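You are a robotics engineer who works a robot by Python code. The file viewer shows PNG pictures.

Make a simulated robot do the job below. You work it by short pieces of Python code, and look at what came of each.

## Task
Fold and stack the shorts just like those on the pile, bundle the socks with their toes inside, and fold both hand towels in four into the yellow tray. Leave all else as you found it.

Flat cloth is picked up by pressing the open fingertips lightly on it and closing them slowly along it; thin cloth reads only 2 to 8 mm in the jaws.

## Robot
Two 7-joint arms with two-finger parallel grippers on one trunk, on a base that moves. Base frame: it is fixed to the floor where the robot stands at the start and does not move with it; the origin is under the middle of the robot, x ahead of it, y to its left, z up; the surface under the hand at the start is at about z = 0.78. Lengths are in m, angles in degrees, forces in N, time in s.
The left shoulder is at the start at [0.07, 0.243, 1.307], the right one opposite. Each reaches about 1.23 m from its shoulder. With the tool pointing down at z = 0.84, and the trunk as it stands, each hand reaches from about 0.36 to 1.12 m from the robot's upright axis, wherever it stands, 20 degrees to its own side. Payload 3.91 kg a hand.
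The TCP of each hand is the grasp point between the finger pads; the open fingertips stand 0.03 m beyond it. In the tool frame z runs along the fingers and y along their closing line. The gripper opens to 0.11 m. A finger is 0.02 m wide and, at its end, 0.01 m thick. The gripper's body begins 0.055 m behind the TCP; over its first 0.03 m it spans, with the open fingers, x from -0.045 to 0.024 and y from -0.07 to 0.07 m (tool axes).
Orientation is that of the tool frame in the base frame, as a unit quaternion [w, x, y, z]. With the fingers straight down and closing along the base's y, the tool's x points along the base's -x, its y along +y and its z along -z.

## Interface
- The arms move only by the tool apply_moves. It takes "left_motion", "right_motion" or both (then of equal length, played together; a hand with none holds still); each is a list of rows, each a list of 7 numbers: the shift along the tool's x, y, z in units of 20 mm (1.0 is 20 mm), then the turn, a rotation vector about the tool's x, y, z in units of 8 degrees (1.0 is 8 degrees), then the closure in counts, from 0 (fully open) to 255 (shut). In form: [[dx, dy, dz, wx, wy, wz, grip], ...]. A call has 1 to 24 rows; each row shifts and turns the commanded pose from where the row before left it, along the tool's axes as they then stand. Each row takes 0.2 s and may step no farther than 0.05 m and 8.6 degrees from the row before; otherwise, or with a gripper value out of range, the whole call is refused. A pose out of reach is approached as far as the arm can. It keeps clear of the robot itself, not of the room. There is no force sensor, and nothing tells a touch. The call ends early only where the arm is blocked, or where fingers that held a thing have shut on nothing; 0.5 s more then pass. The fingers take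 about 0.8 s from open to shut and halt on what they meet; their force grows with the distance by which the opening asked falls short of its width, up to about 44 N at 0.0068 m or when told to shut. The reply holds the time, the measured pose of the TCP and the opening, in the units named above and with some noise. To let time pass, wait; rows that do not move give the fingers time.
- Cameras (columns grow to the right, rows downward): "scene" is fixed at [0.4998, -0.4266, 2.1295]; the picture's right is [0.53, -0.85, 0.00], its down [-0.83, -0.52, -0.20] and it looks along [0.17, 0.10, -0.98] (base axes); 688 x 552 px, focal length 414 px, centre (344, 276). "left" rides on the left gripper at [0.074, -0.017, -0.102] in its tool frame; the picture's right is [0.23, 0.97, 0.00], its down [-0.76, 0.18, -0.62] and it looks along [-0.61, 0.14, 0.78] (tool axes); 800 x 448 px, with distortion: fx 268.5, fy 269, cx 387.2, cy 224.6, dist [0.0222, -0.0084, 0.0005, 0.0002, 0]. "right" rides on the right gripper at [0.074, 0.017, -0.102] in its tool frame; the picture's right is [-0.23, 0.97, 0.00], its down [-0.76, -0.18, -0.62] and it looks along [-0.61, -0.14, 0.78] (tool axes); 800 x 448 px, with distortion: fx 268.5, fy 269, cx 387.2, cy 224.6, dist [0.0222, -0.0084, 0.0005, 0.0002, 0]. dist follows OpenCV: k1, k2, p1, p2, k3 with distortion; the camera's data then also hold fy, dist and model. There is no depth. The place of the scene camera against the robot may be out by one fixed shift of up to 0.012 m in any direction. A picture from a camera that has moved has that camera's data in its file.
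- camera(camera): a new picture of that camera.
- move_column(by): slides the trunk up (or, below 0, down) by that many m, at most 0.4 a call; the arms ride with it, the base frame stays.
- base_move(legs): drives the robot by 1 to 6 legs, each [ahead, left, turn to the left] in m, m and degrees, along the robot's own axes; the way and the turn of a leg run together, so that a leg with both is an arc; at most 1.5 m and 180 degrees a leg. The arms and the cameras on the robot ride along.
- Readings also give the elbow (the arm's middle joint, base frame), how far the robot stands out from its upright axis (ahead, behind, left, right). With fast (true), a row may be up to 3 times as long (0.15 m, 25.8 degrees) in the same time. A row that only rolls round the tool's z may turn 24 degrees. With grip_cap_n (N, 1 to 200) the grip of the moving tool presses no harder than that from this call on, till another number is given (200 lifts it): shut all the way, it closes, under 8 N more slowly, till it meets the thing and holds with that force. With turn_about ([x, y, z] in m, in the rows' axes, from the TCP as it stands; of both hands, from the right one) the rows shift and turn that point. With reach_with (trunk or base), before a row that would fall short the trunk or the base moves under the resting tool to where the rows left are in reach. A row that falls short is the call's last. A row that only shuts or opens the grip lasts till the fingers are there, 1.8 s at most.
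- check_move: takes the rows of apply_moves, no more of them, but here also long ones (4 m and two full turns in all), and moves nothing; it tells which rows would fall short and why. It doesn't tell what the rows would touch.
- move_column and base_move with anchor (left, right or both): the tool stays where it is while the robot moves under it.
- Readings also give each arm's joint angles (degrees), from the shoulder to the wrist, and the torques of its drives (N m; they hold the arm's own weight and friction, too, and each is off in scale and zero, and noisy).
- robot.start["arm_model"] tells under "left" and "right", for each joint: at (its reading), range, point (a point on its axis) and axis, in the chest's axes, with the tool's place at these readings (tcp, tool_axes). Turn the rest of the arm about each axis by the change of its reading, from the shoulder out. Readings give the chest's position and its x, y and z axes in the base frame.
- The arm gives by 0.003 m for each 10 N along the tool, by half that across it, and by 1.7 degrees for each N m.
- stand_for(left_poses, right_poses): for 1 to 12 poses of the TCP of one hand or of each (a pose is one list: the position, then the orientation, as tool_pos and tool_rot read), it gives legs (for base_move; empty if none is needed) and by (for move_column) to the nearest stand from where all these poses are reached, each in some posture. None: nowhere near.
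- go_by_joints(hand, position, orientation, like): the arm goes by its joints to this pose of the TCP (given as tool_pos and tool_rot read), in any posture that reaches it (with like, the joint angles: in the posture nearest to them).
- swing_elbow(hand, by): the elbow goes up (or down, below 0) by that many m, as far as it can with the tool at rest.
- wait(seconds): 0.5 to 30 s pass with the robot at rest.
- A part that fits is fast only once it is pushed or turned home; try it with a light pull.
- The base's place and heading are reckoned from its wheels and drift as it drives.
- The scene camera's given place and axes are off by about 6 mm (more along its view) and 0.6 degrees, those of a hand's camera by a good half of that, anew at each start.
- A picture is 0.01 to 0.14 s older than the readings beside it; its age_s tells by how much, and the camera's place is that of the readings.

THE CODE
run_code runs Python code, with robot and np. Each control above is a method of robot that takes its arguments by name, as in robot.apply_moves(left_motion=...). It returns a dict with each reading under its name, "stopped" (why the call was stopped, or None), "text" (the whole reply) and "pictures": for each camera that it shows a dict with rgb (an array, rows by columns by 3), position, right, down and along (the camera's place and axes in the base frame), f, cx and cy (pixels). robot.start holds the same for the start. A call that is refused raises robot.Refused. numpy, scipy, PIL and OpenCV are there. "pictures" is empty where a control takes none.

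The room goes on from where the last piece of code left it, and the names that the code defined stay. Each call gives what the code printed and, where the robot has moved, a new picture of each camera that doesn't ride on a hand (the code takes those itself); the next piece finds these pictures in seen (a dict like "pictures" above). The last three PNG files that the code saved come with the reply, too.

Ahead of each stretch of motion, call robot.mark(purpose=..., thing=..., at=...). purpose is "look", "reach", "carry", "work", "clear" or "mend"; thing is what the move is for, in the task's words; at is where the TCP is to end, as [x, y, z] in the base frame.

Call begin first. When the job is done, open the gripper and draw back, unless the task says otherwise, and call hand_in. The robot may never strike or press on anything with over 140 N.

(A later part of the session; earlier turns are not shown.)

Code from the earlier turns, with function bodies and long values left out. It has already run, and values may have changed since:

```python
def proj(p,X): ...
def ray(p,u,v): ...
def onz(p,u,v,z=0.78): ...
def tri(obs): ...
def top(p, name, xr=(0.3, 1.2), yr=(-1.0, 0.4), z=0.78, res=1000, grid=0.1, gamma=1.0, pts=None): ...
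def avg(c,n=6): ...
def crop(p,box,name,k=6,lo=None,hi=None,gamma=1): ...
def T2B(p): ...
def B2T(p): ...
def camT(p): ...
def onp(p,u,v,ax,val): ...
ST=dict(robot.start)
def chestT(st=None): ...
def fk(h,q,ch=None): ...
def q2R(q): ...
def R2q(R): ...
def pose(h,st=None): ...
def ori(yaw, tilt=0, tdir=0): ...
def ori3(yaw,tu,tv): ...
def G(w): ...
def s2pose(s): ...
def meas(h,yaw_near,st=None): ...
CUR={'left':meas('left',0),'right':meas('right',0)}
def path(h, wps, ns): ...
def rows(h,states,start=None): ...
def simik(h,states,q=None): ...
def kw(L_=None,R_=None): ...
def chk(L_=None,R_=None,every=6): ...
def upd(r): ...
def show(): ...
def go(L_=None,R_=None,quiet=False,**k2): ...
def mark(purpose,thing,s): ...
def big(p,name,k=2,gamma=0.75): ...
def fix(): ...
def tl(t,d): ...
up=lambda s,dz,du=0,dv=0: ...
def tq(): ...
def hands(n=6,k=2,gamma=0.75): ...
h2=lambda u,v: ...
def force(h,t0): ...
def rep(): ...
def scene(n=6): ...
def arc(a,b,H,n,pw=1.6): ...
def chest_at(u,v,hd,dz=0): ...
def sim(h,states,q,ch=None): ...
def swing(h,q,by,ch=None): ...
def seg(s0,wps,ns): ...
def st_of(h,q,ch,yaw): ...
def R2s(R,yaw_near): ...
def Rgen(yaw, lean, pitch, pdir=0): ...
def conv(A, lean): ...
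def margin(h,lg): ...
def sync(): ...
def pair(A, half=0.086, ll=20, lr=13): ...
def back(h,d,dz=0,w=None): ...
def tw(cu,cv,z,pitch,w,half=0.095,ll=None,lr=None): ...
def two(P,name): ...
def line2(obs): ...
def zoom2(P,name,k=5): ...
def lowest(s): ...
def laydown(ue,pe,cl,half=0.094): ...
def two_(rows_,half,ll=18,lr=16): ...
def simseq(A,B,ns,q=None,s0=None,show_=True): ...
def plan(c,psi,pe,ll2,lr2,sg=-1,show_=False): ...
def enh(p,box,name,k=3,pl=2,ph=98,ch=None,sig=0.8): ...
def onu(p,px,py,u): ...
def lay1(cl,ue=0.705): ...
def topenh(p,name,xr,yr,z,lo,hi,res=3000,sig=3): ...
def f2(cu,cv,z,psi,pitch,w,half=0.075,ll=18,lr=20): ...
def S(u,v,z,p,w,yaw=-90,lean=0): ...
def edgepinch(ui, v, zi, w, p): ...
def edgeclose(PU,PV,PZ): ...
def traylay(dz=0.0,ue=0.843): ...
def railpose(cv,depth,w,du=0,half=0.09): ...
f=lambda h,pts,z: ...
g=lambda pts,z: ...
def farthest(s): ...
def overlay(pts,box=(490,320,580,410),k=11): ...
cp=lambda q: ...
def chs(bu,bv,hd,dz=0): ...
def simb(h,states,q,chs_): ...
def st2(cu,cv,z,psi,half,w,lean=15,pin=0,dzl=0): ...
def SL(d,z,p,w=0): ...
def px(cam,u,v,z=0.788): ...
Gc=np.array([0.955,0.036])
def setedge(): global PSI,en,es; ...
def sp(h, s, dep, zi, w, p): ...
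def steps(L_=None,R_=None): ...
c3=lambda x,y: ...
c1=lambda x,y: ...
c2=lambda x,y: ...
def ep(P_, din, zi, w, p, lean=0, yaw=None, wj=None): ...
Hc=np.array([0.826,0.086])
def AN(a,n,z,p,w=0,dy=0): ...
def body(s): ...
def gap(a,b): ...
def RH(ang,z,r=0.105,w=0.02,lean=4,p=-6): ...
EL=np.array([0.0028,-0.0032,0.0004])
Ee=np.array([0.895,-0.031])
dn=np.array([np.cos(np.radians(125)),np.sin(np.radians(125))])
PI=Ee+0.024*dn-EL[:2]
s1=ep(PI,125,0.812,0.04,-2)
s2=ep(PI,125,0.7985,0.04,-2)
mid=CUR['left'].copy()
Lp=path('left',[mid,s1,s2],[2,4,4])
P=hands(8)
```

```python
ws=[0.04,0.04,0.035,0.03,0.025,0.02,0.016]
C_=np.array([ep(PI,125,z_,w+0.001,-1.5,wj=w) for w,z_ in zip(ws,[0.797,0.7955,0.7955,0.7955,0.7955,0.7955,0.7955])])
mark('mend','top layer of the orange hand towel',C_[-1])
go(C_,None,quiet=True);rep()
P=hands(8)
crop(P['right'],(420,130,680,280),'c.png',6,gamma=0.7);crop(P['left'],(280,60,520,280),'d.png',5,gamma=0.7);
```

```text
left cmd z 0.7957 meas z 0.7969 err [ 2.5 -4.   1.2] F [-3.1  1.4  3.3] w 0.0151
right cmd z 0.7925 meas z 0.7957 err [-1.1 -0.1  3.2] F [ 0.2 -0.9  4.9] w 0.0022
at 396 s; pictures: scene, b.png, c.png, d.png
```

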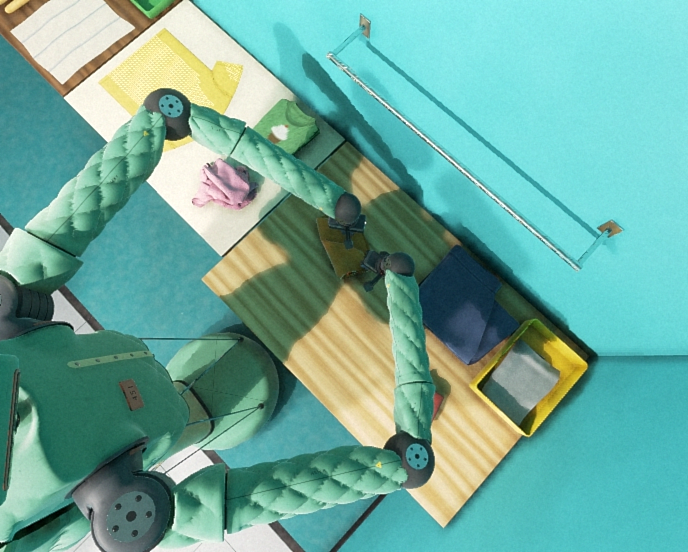

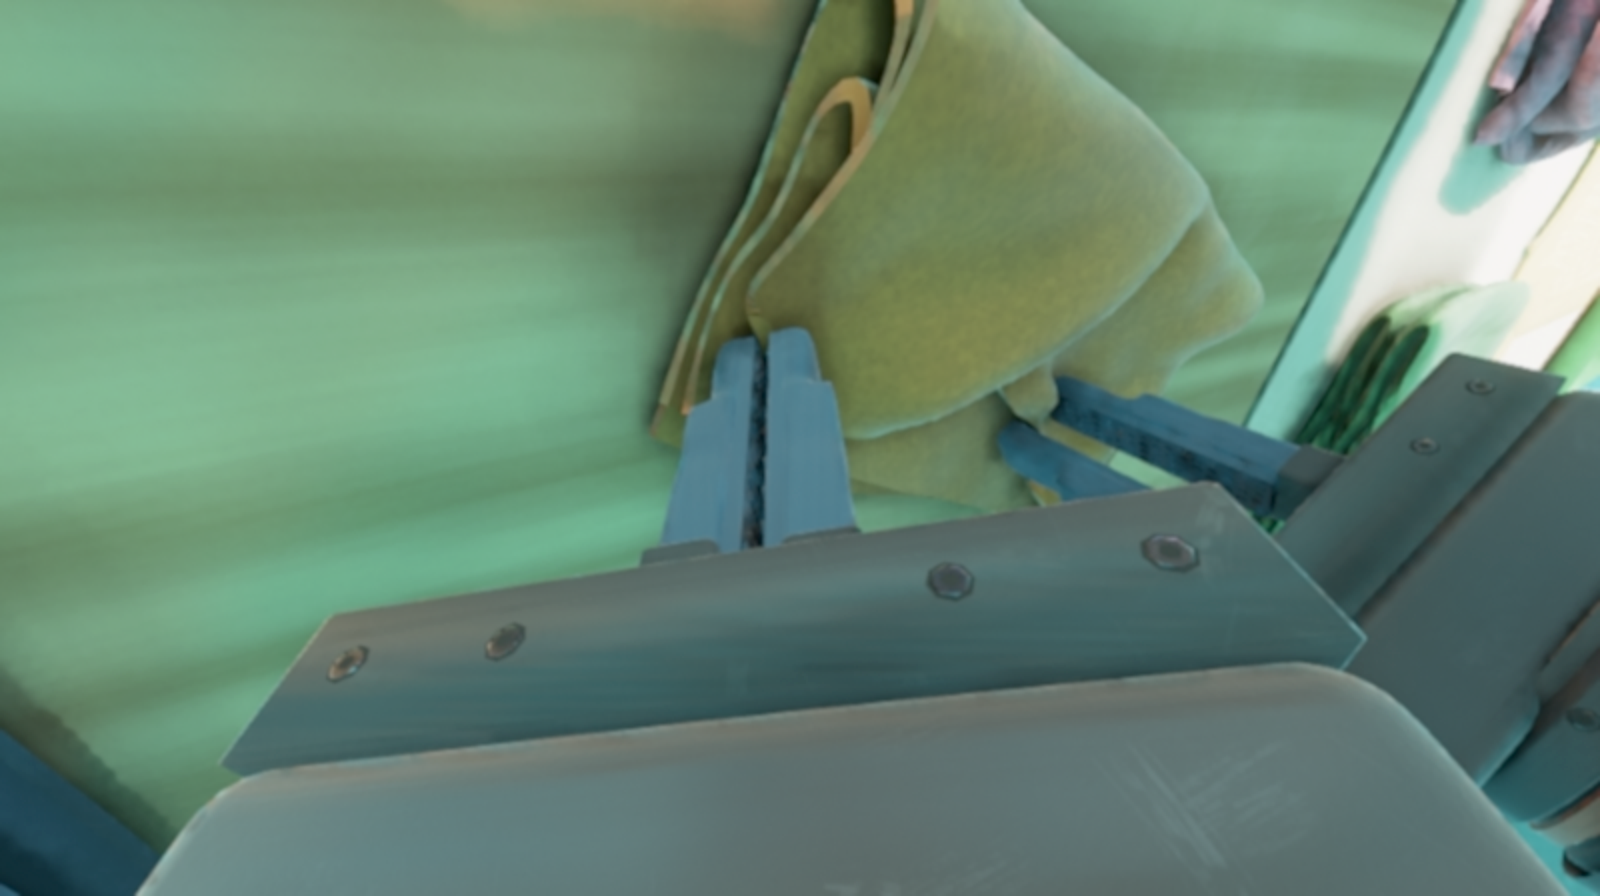

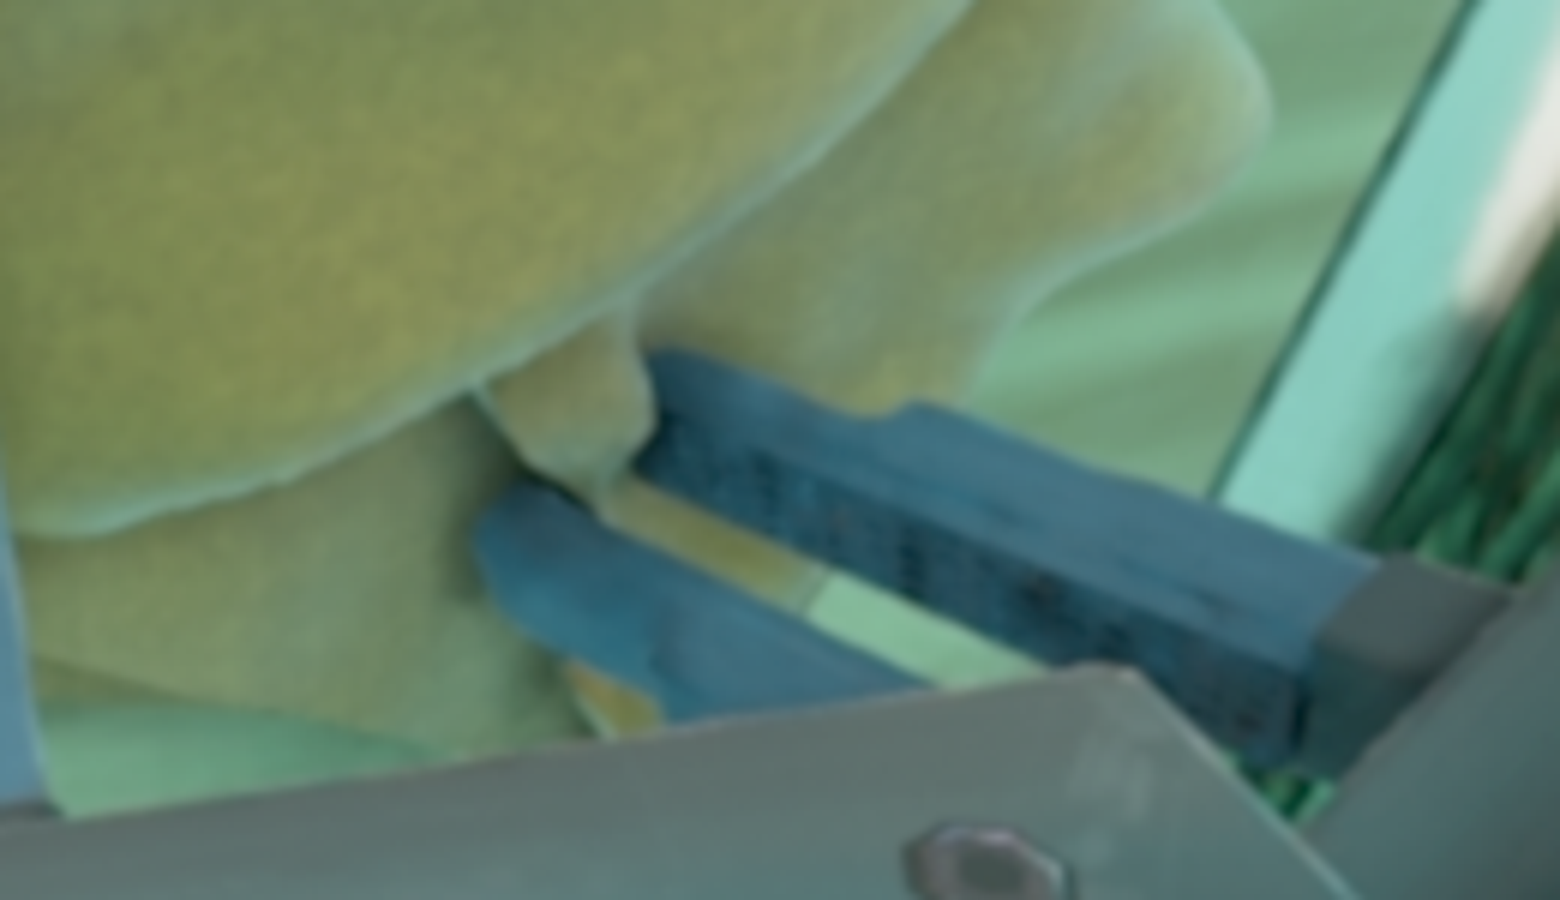

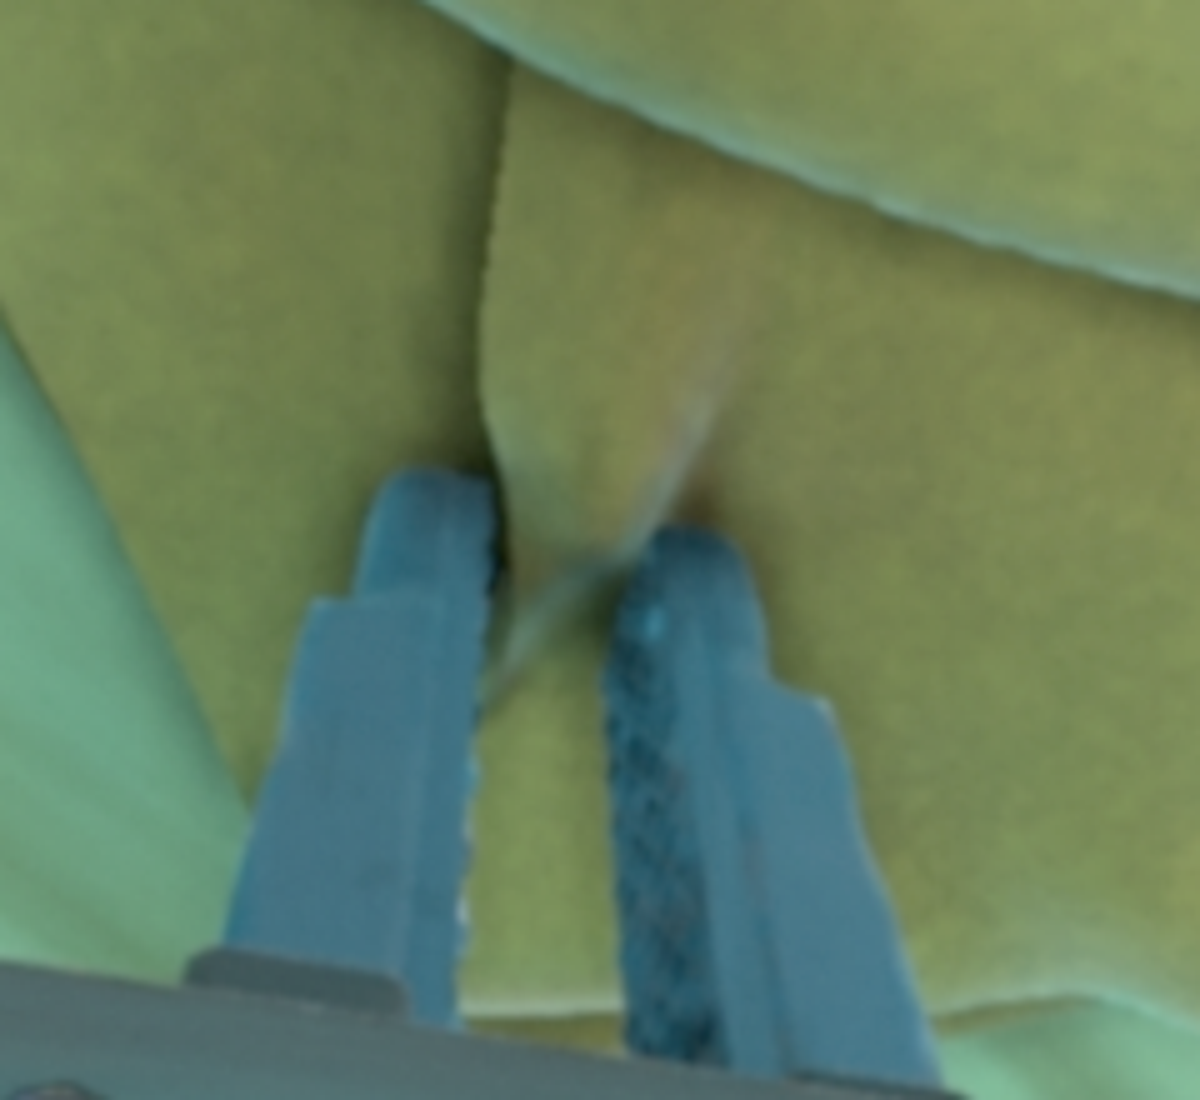

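```python
C_=np.array([ep(PI,125,0.7958,max(w+0.001,0.006),-1.5,wj=w) for w in [0.012,0.008,0.004,0.0]])
go(C_,None,quiet=True);rep()
H2=np.array([0.838,0.09])
c0=CUR['left'].copy();rr=np.linalg.norm(c0[:2]+EL[:2]-H2);a0=np.degrees(np.arctan2(*(c0[:2]+EL[:2]-H2)[::-1]));print(rr,a0)
def RR(da,z,dr=0,lean=0,p=0):
    c=H2+(rr+dr)*np.array([np.cos(np.radians(a0+da)),np.sin(np.radians(a0+da))])-EL[:2]
    return S(c[0],c[1],z,p,0,yaw=35+da,lean=lean)
Lp=path('left',[RR(0,0.81,p=3),RR(14,0.818,p=6,lean=4)],[3,5])
go(Lp,None,quiet=True);rep()
P=hands(8)
```

```text
STOPPED stopped in row 3 (left hand): the held thing left the tool; the commanded pose is now the measured one clock: 397.7
left_tool_pos: [0.8598, -0.1998, 0.8265]
left_tool_rot: [0.001, -0.196, 0.981, -0.014]
left_gripper_width: 0.005
left_joint angles: [86.7, 24.2, -116.4, 86.4, -92.4, 60.2, -75.4]
left_joint torques: [42.69, 2.98, 14.63, 2.7, -0.15, -0.21, -0.04]
left_elbow: [0.747, 0.24, 1.26]
right_tool_pos: [0.7962, -0.325, 0.8232]
right_tool_rot: [-0.007, -0.024, 0.969, 0.244]
right_gripper_width: 0.0022
right_joint angles: [72.3, 35.5, -96.8, 85.6, -76.2, 59.2, -159.8]
right_joint torques: [56.17, 3.38, 15.47, 3.3, -0.44, -0.39, -0.32]
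right_elbow: [0.382, -0.65, 1.161]
left joints allow a turn about the tool's z of: [90.0, -250.0]
trunk travel left (down, up): [-0.751, 0.189]
robot x, y, heading: [0.0679, 0.005, -18.5]
stands out: [0.9, 0.27, 0.53, 0.62]
chest position: [0.0782, 0.0037, 1.3052]
chest axes: [[0.9493, -0.3143, -0.0111], [0.3143, 0.9493, 0.0009], [0.0103, -0.0043, 0.9999]]
stopped in row 3 (left hand): the held thing left the tool; the commanded pose is now the measured one
left cmd z 0.7959 meas z 0.7965 err [ 2.8 -3.7  0.6] F [-2.  -0.7  1.8] w 0.005
right cmd z 0.7925 meas z 0.7968 err [-0.7 -0.1  4.3] F [-2.1 -1.3  3.3] w 0.0022
0.11311365739759402 -66.58263816196286
left cmd z 0.8180 meas z 0.8189 err [ 2.8 -3.   0.9] F [-3.6  0.8  0. ] w 0.0028
right cmd z 0.7925 meas z 0.7968 err [-0.8 -0.1  4.3] F [0.2 0.1 2. ] w 0.0022
at 400 s; pictures: scene, a.png, b.png
```

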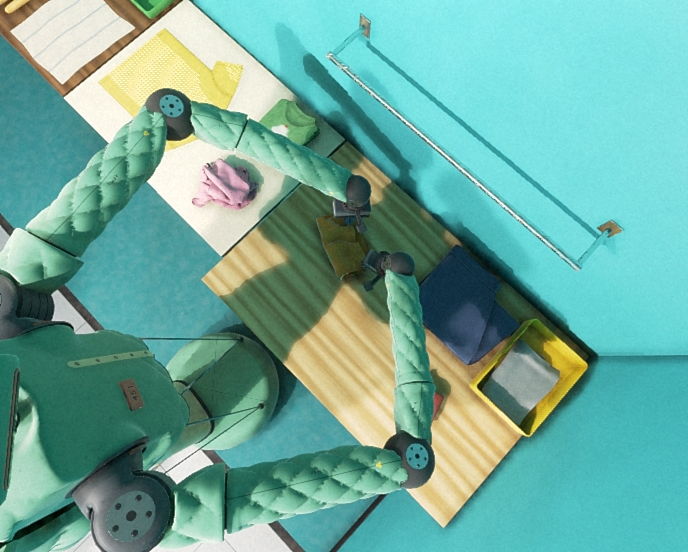

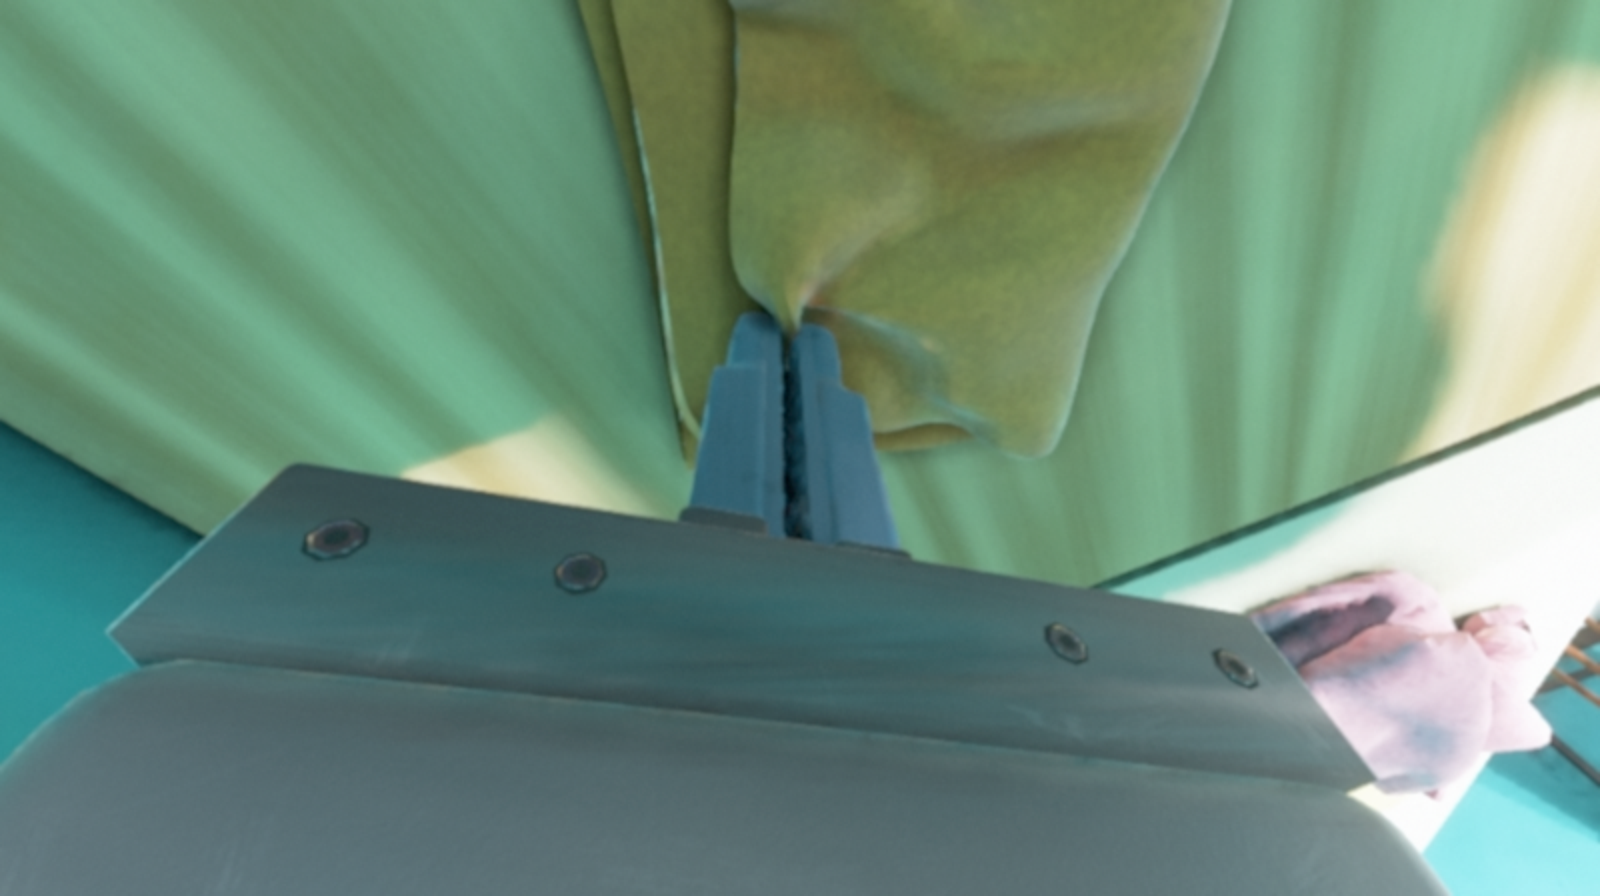

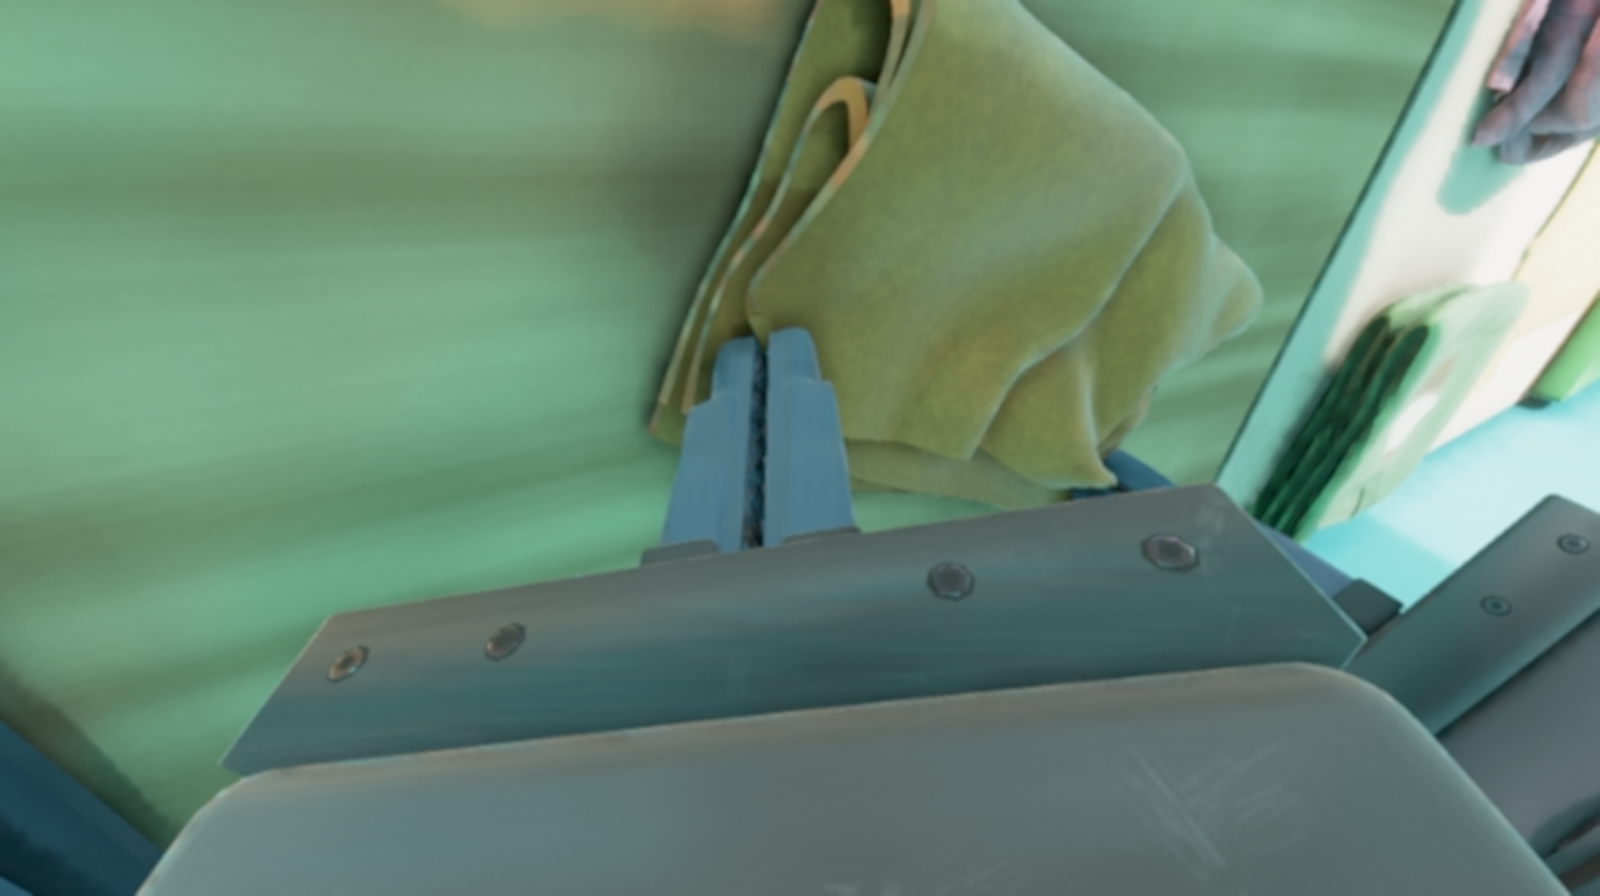

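```python
Lp=path('left',[RR(22,0.818,p=8,lean=6),RR(29,0.813,p=8,lean=8,dr=0.002)],[3,4])
mark('mend','top layer of the orange hand towel',Lp[-1])
go(Lp,None,quiet=True);rep()
P=hands(8);p=scene(8)
top(p,'t.png',xr=(0.66,1.02),yr=(-0.24,0.12),z=0.80,res=2600,grid=0.05,gamma=0.7);
```

```text
left cmd z 0.8130 meas z 0.8133 err [ 2.3 -3.6  0.3] F [-4.5  1.3  0.2] w 0.0028
right cmd z 0.7925 meas z 0.7967 err [-0.7 -0.1  4.2] F [1.  0.1 1.9] w 0.0022
at 402 s; pictures: scene, a.png, b.png, t.png
```

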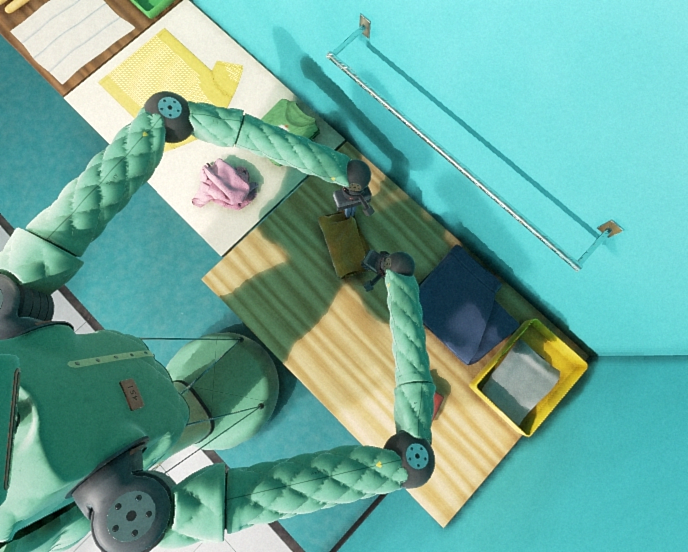

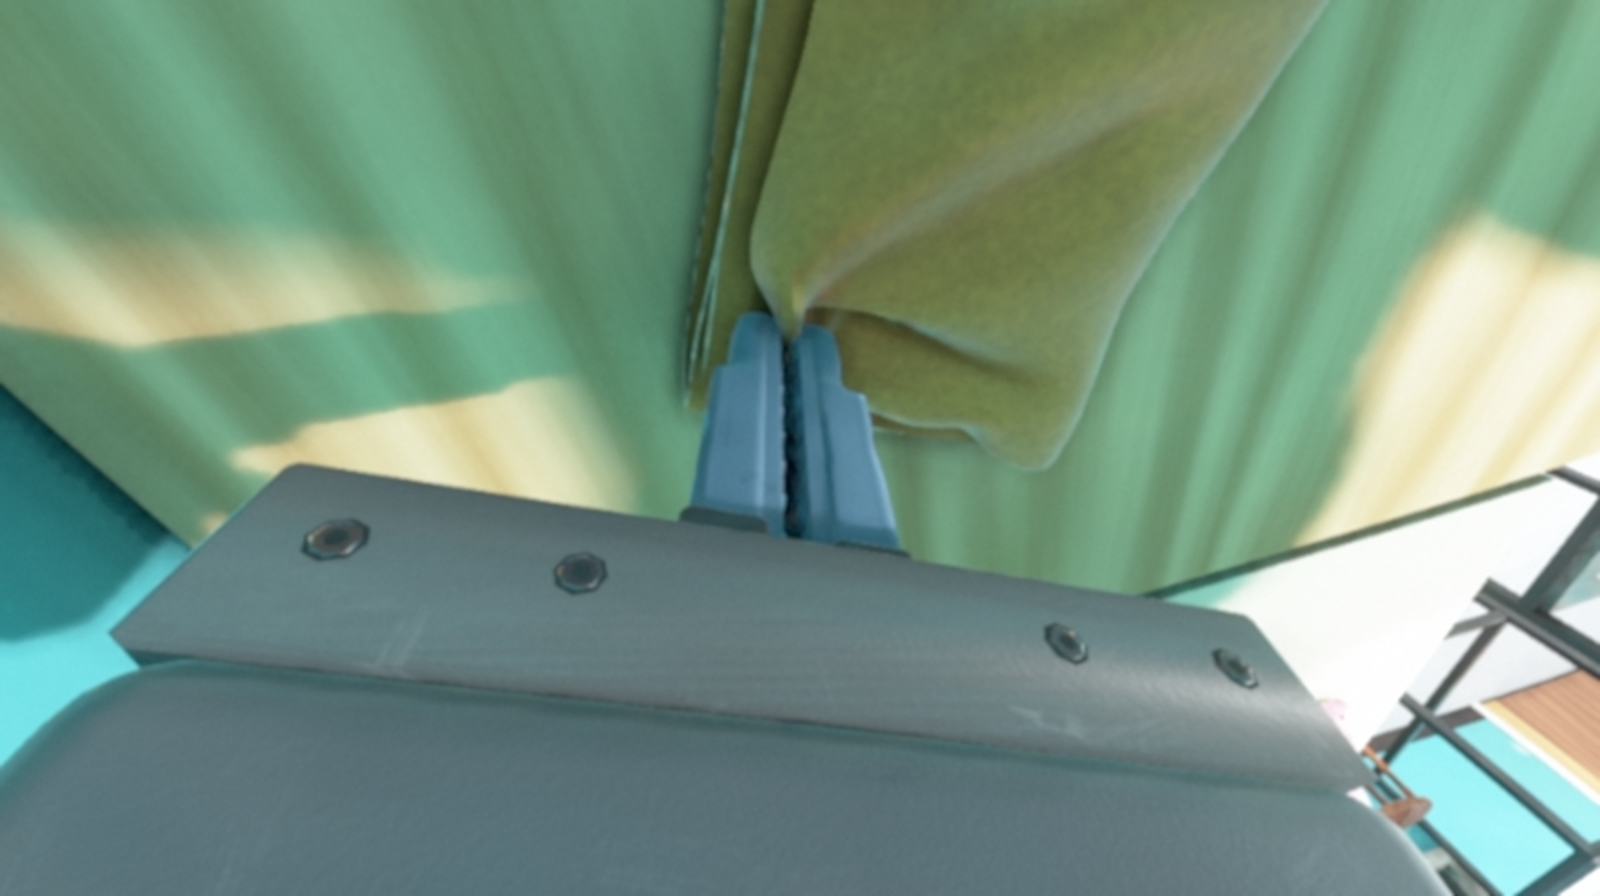

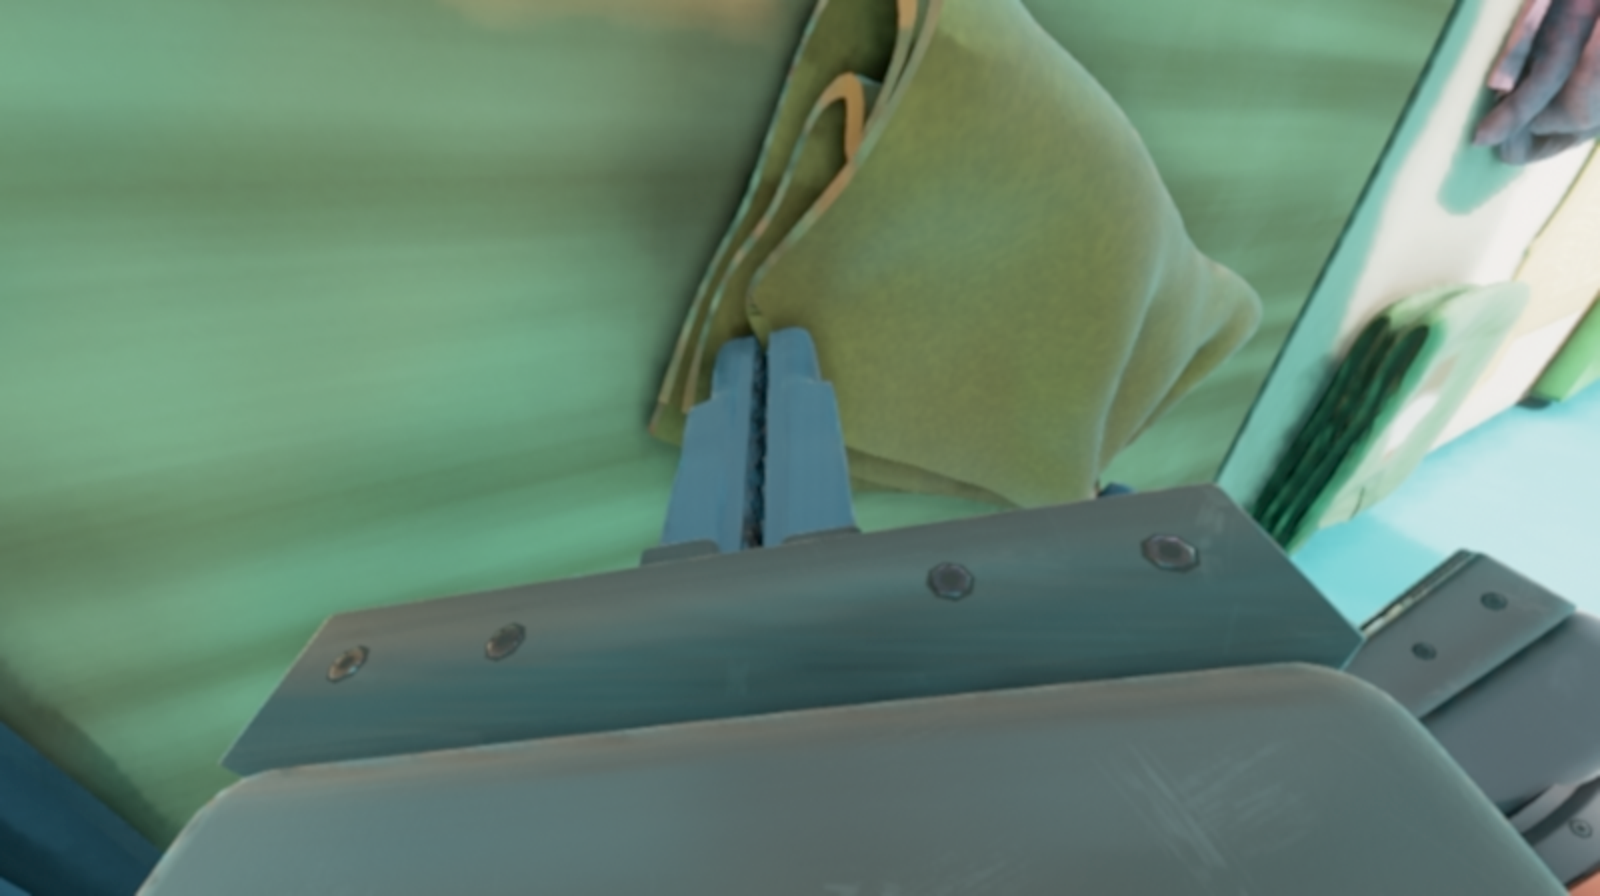

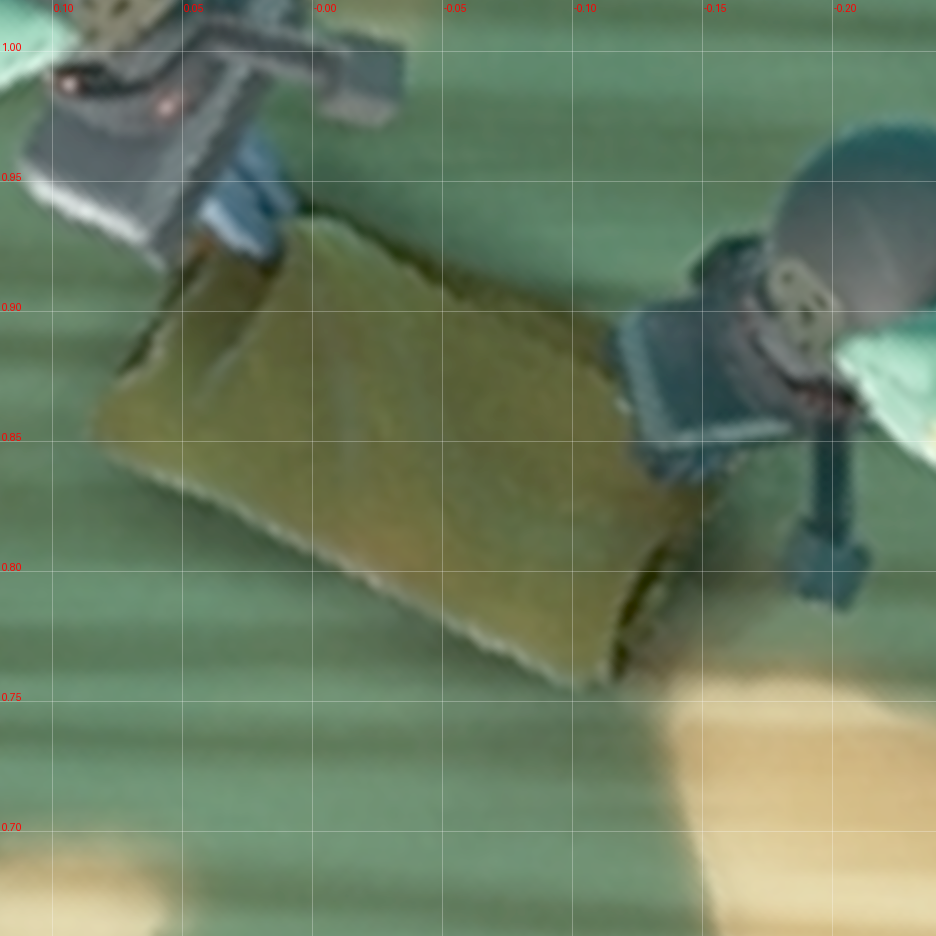

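```python
cL=RR(31,0.806,p=6,lean=8,dr=0.002);yl=cL[3];dl=np.array([np.cos(np.radians(yl+90)),np.sin(np.radians(yl+90))])
def offs(s,d,dist,z,w,p,lean,yaw): return S(*(s[:2]-d*dist),z,p,w,yaw=yaw,lean=lean)
Lp=path('left',[cL,offs(cL,dl,0.01,0.808,0.024,2,8,yl),offs(cL,dl,0.02,0.822,0.03,0,8,yl),offs(cL,dl,0.022,0.87,0.04,0,8,yl)],[3,4,3,4])
cR=CUR['right'].copy();yr=17;dr_=np.array([np.cos(np.radians(107)),np.sin(np.radians(107))])
Rp=path('right',[offs(cR,dr_,0,0.797,0,27,0,yr),offs(cR,dr_,0.011,0.804,0.024,16,0,yr),offs(cR,dr_,0.024,0.818,0.03,10,0,yr),offs(cR,dr_,0.035,0.87,0.035,6,0,yr-8)],[3,4,3,4])
steps(Lp,Rp);print(robot.check_move(**kw(Lp,Rp))['text'],min(gap(a,b) for a,b in zip(Lp,Rp)))
mark('clear','orange hand towel',Rp[-1])
go(Lp,Rp)
P=hands(8);p=scene(8)
top(p,'t.png',xr=(0.66,1.02),yr=(-0.24,0.12),z=0.80,res=2600,grid=0.05,gamma=0.7);
```

```text
left_motion 14 max step 0.015 m 1.1 deg
right_motion 14 max step 0.017 m 3.4 deg
every row is in reach 0.04578109195516032
left tip [ 0.9511  0.0148  0.8712 66.2555 -3.4395 -7.4004  0.0406] err mm [ 2.1 -2.6  1.2] elbow [0.67 0.42 1.28] q [  89.   27. -111.   80.  -80.   64.  -59.]
right tip [ 0.8534 -0.169   0.873   9.2153 -0.7424  6.3945  0.0358] err mm [-0.7  0.1  3. ] elbow [ 0.53 -0.55  1.25] q [  85.   35. -105.   94.  -92.   68. -137.]
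at 406 s; pictures: scene, a.png, b.png, t.png
```

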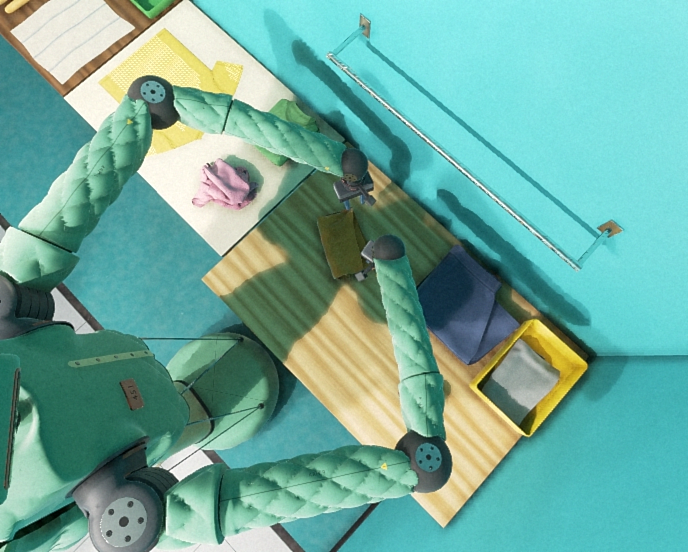

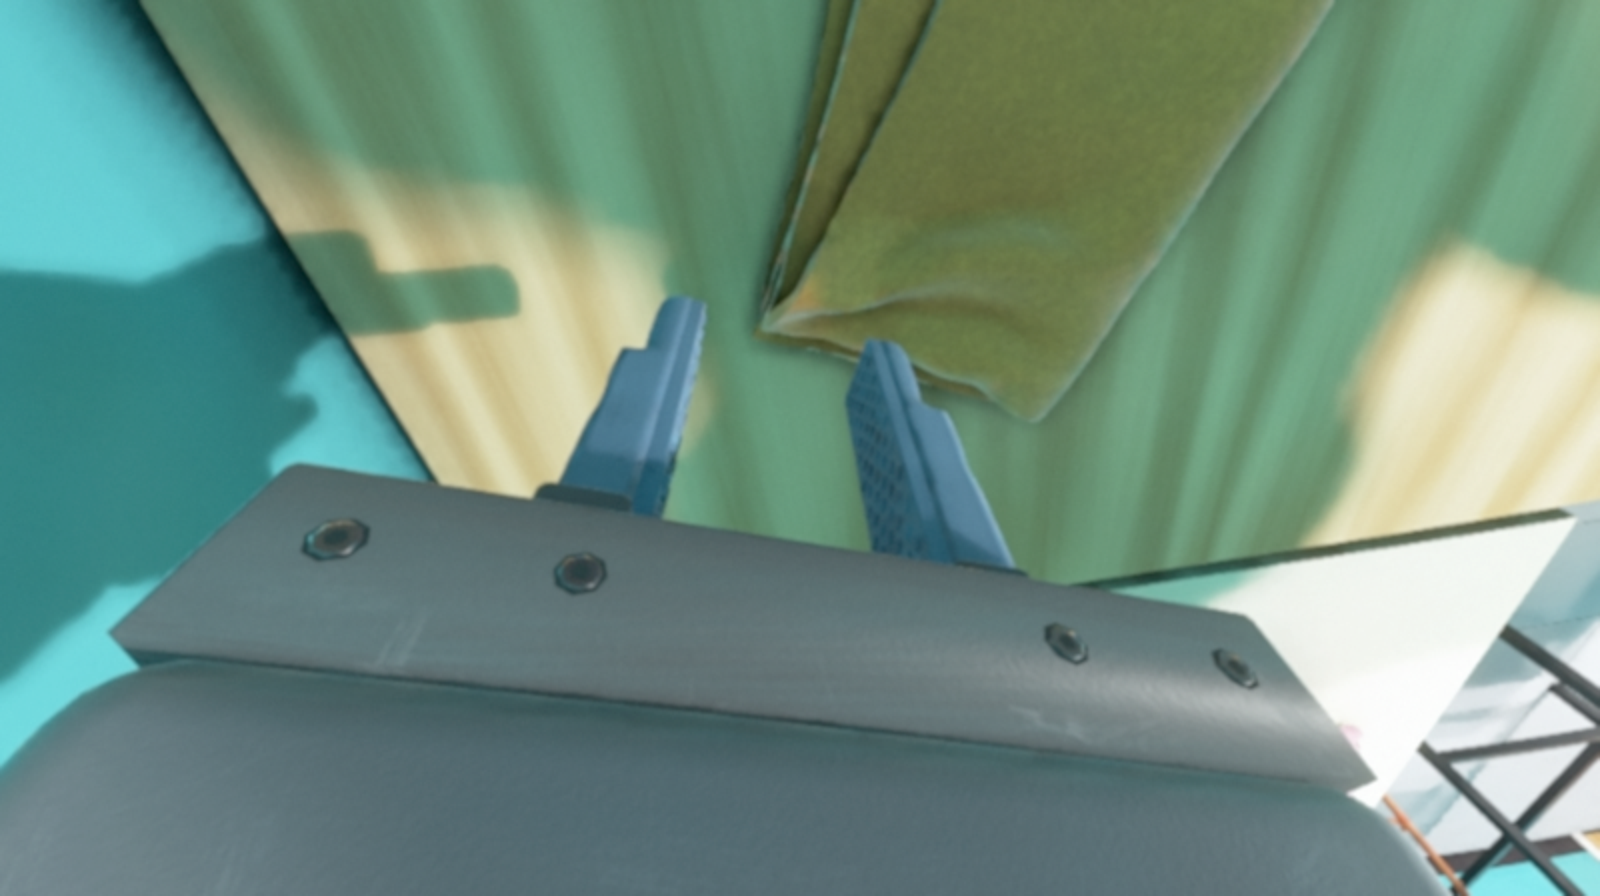

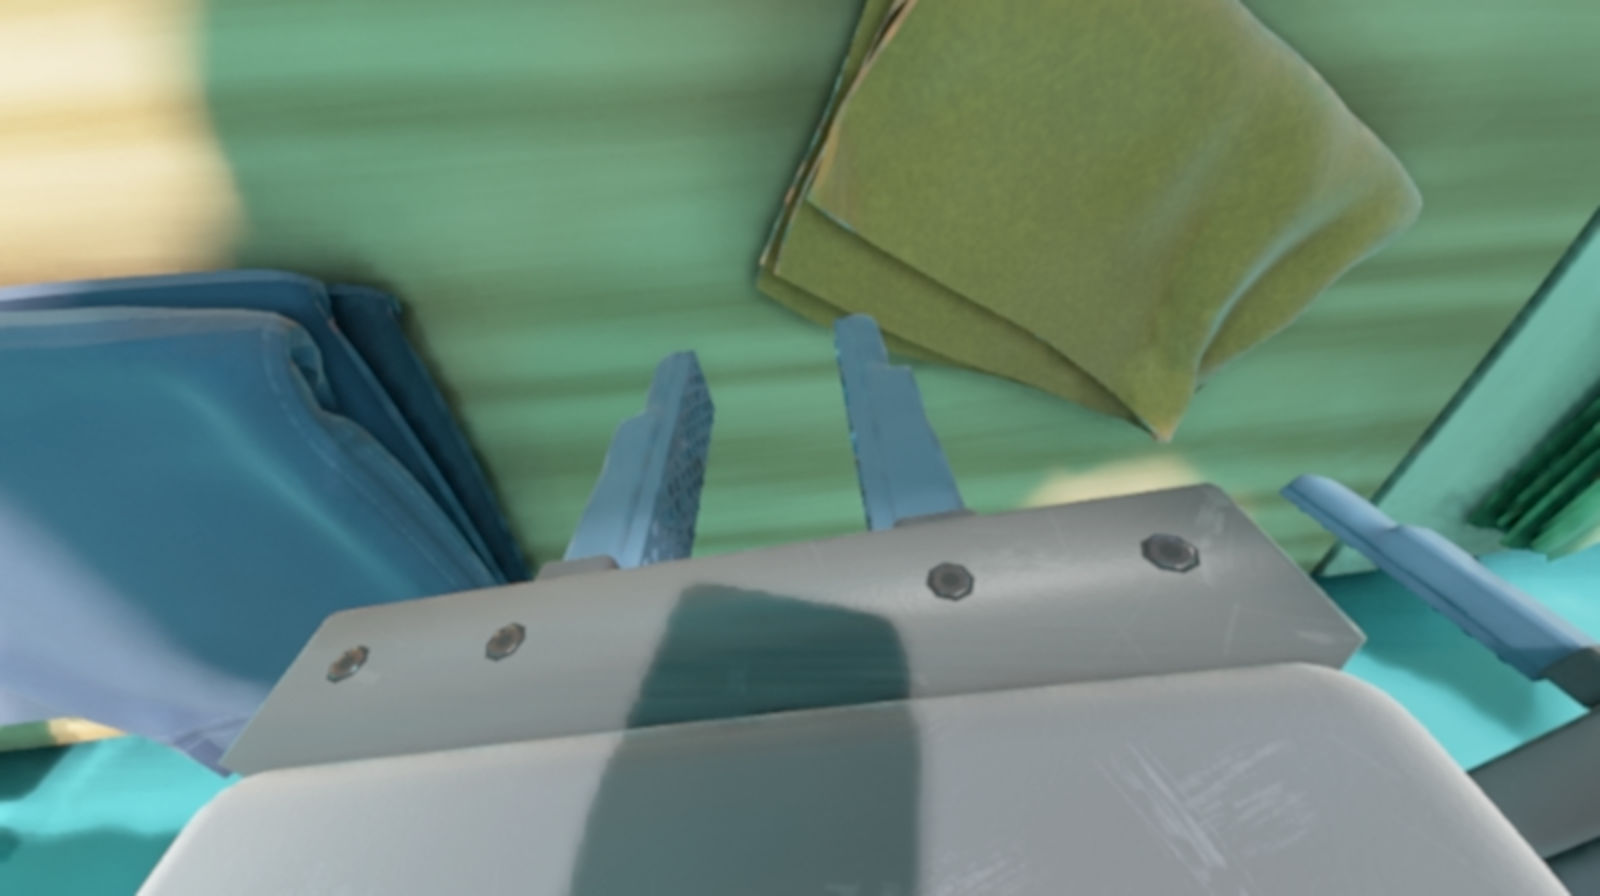

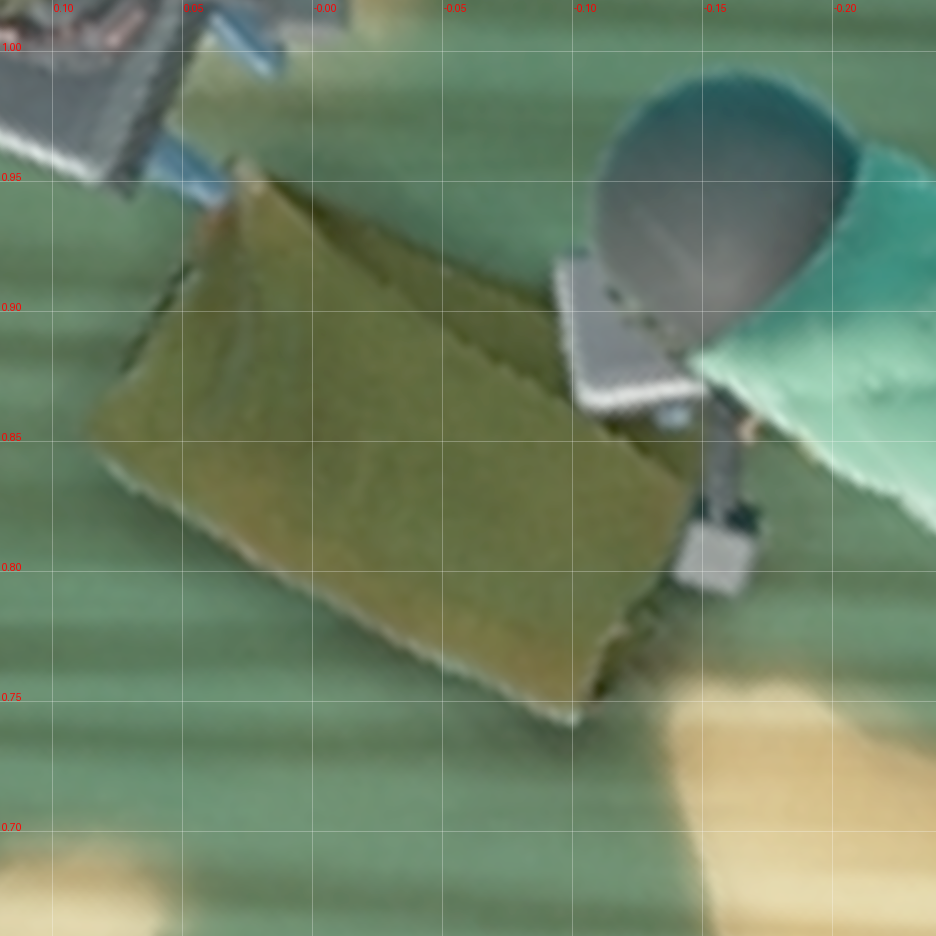

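```python
tgt=S(0.995,-0.745,0.885,0,0.035,yaw=-180,lean=0)
Rp=path('right',[S(0.89,-0.34,0.95,0,0.035,yaw=-50),S(0.96,-0.62,0.955,0,0.035,yaw=-128),tgt],[8,10,8])
steps(None,Rp);lg=sim('right',Rp,ST['right_joint angles']);print(margin('right',lg),lg[-1][0].round(),lg[-1][1].round(2))
print(robot.check_move(**kw(None,Rp[:24]))['text'])
print(max(body(s)[:,0].max() for s in Rp),min(body(s)[:,1].min() for s in Rp),min(gap(CUR['left'],s) for s in Rp))
```

```text
right_motion 26 max step 0.032 m 8.1 deg
margin [80. 52. 42. 10. 73. 38. 41.] elbow zmin 1.20 vmin -0.64 err 0.003 maxdq 11 [  79.   29. -102.   12.  -75.   77.  -25.] [ 0.58 -0.48  1.2 ]
every row is in reach
1.103 -0.815 0.06216003769754238
at 406 s; pictures: scene
```

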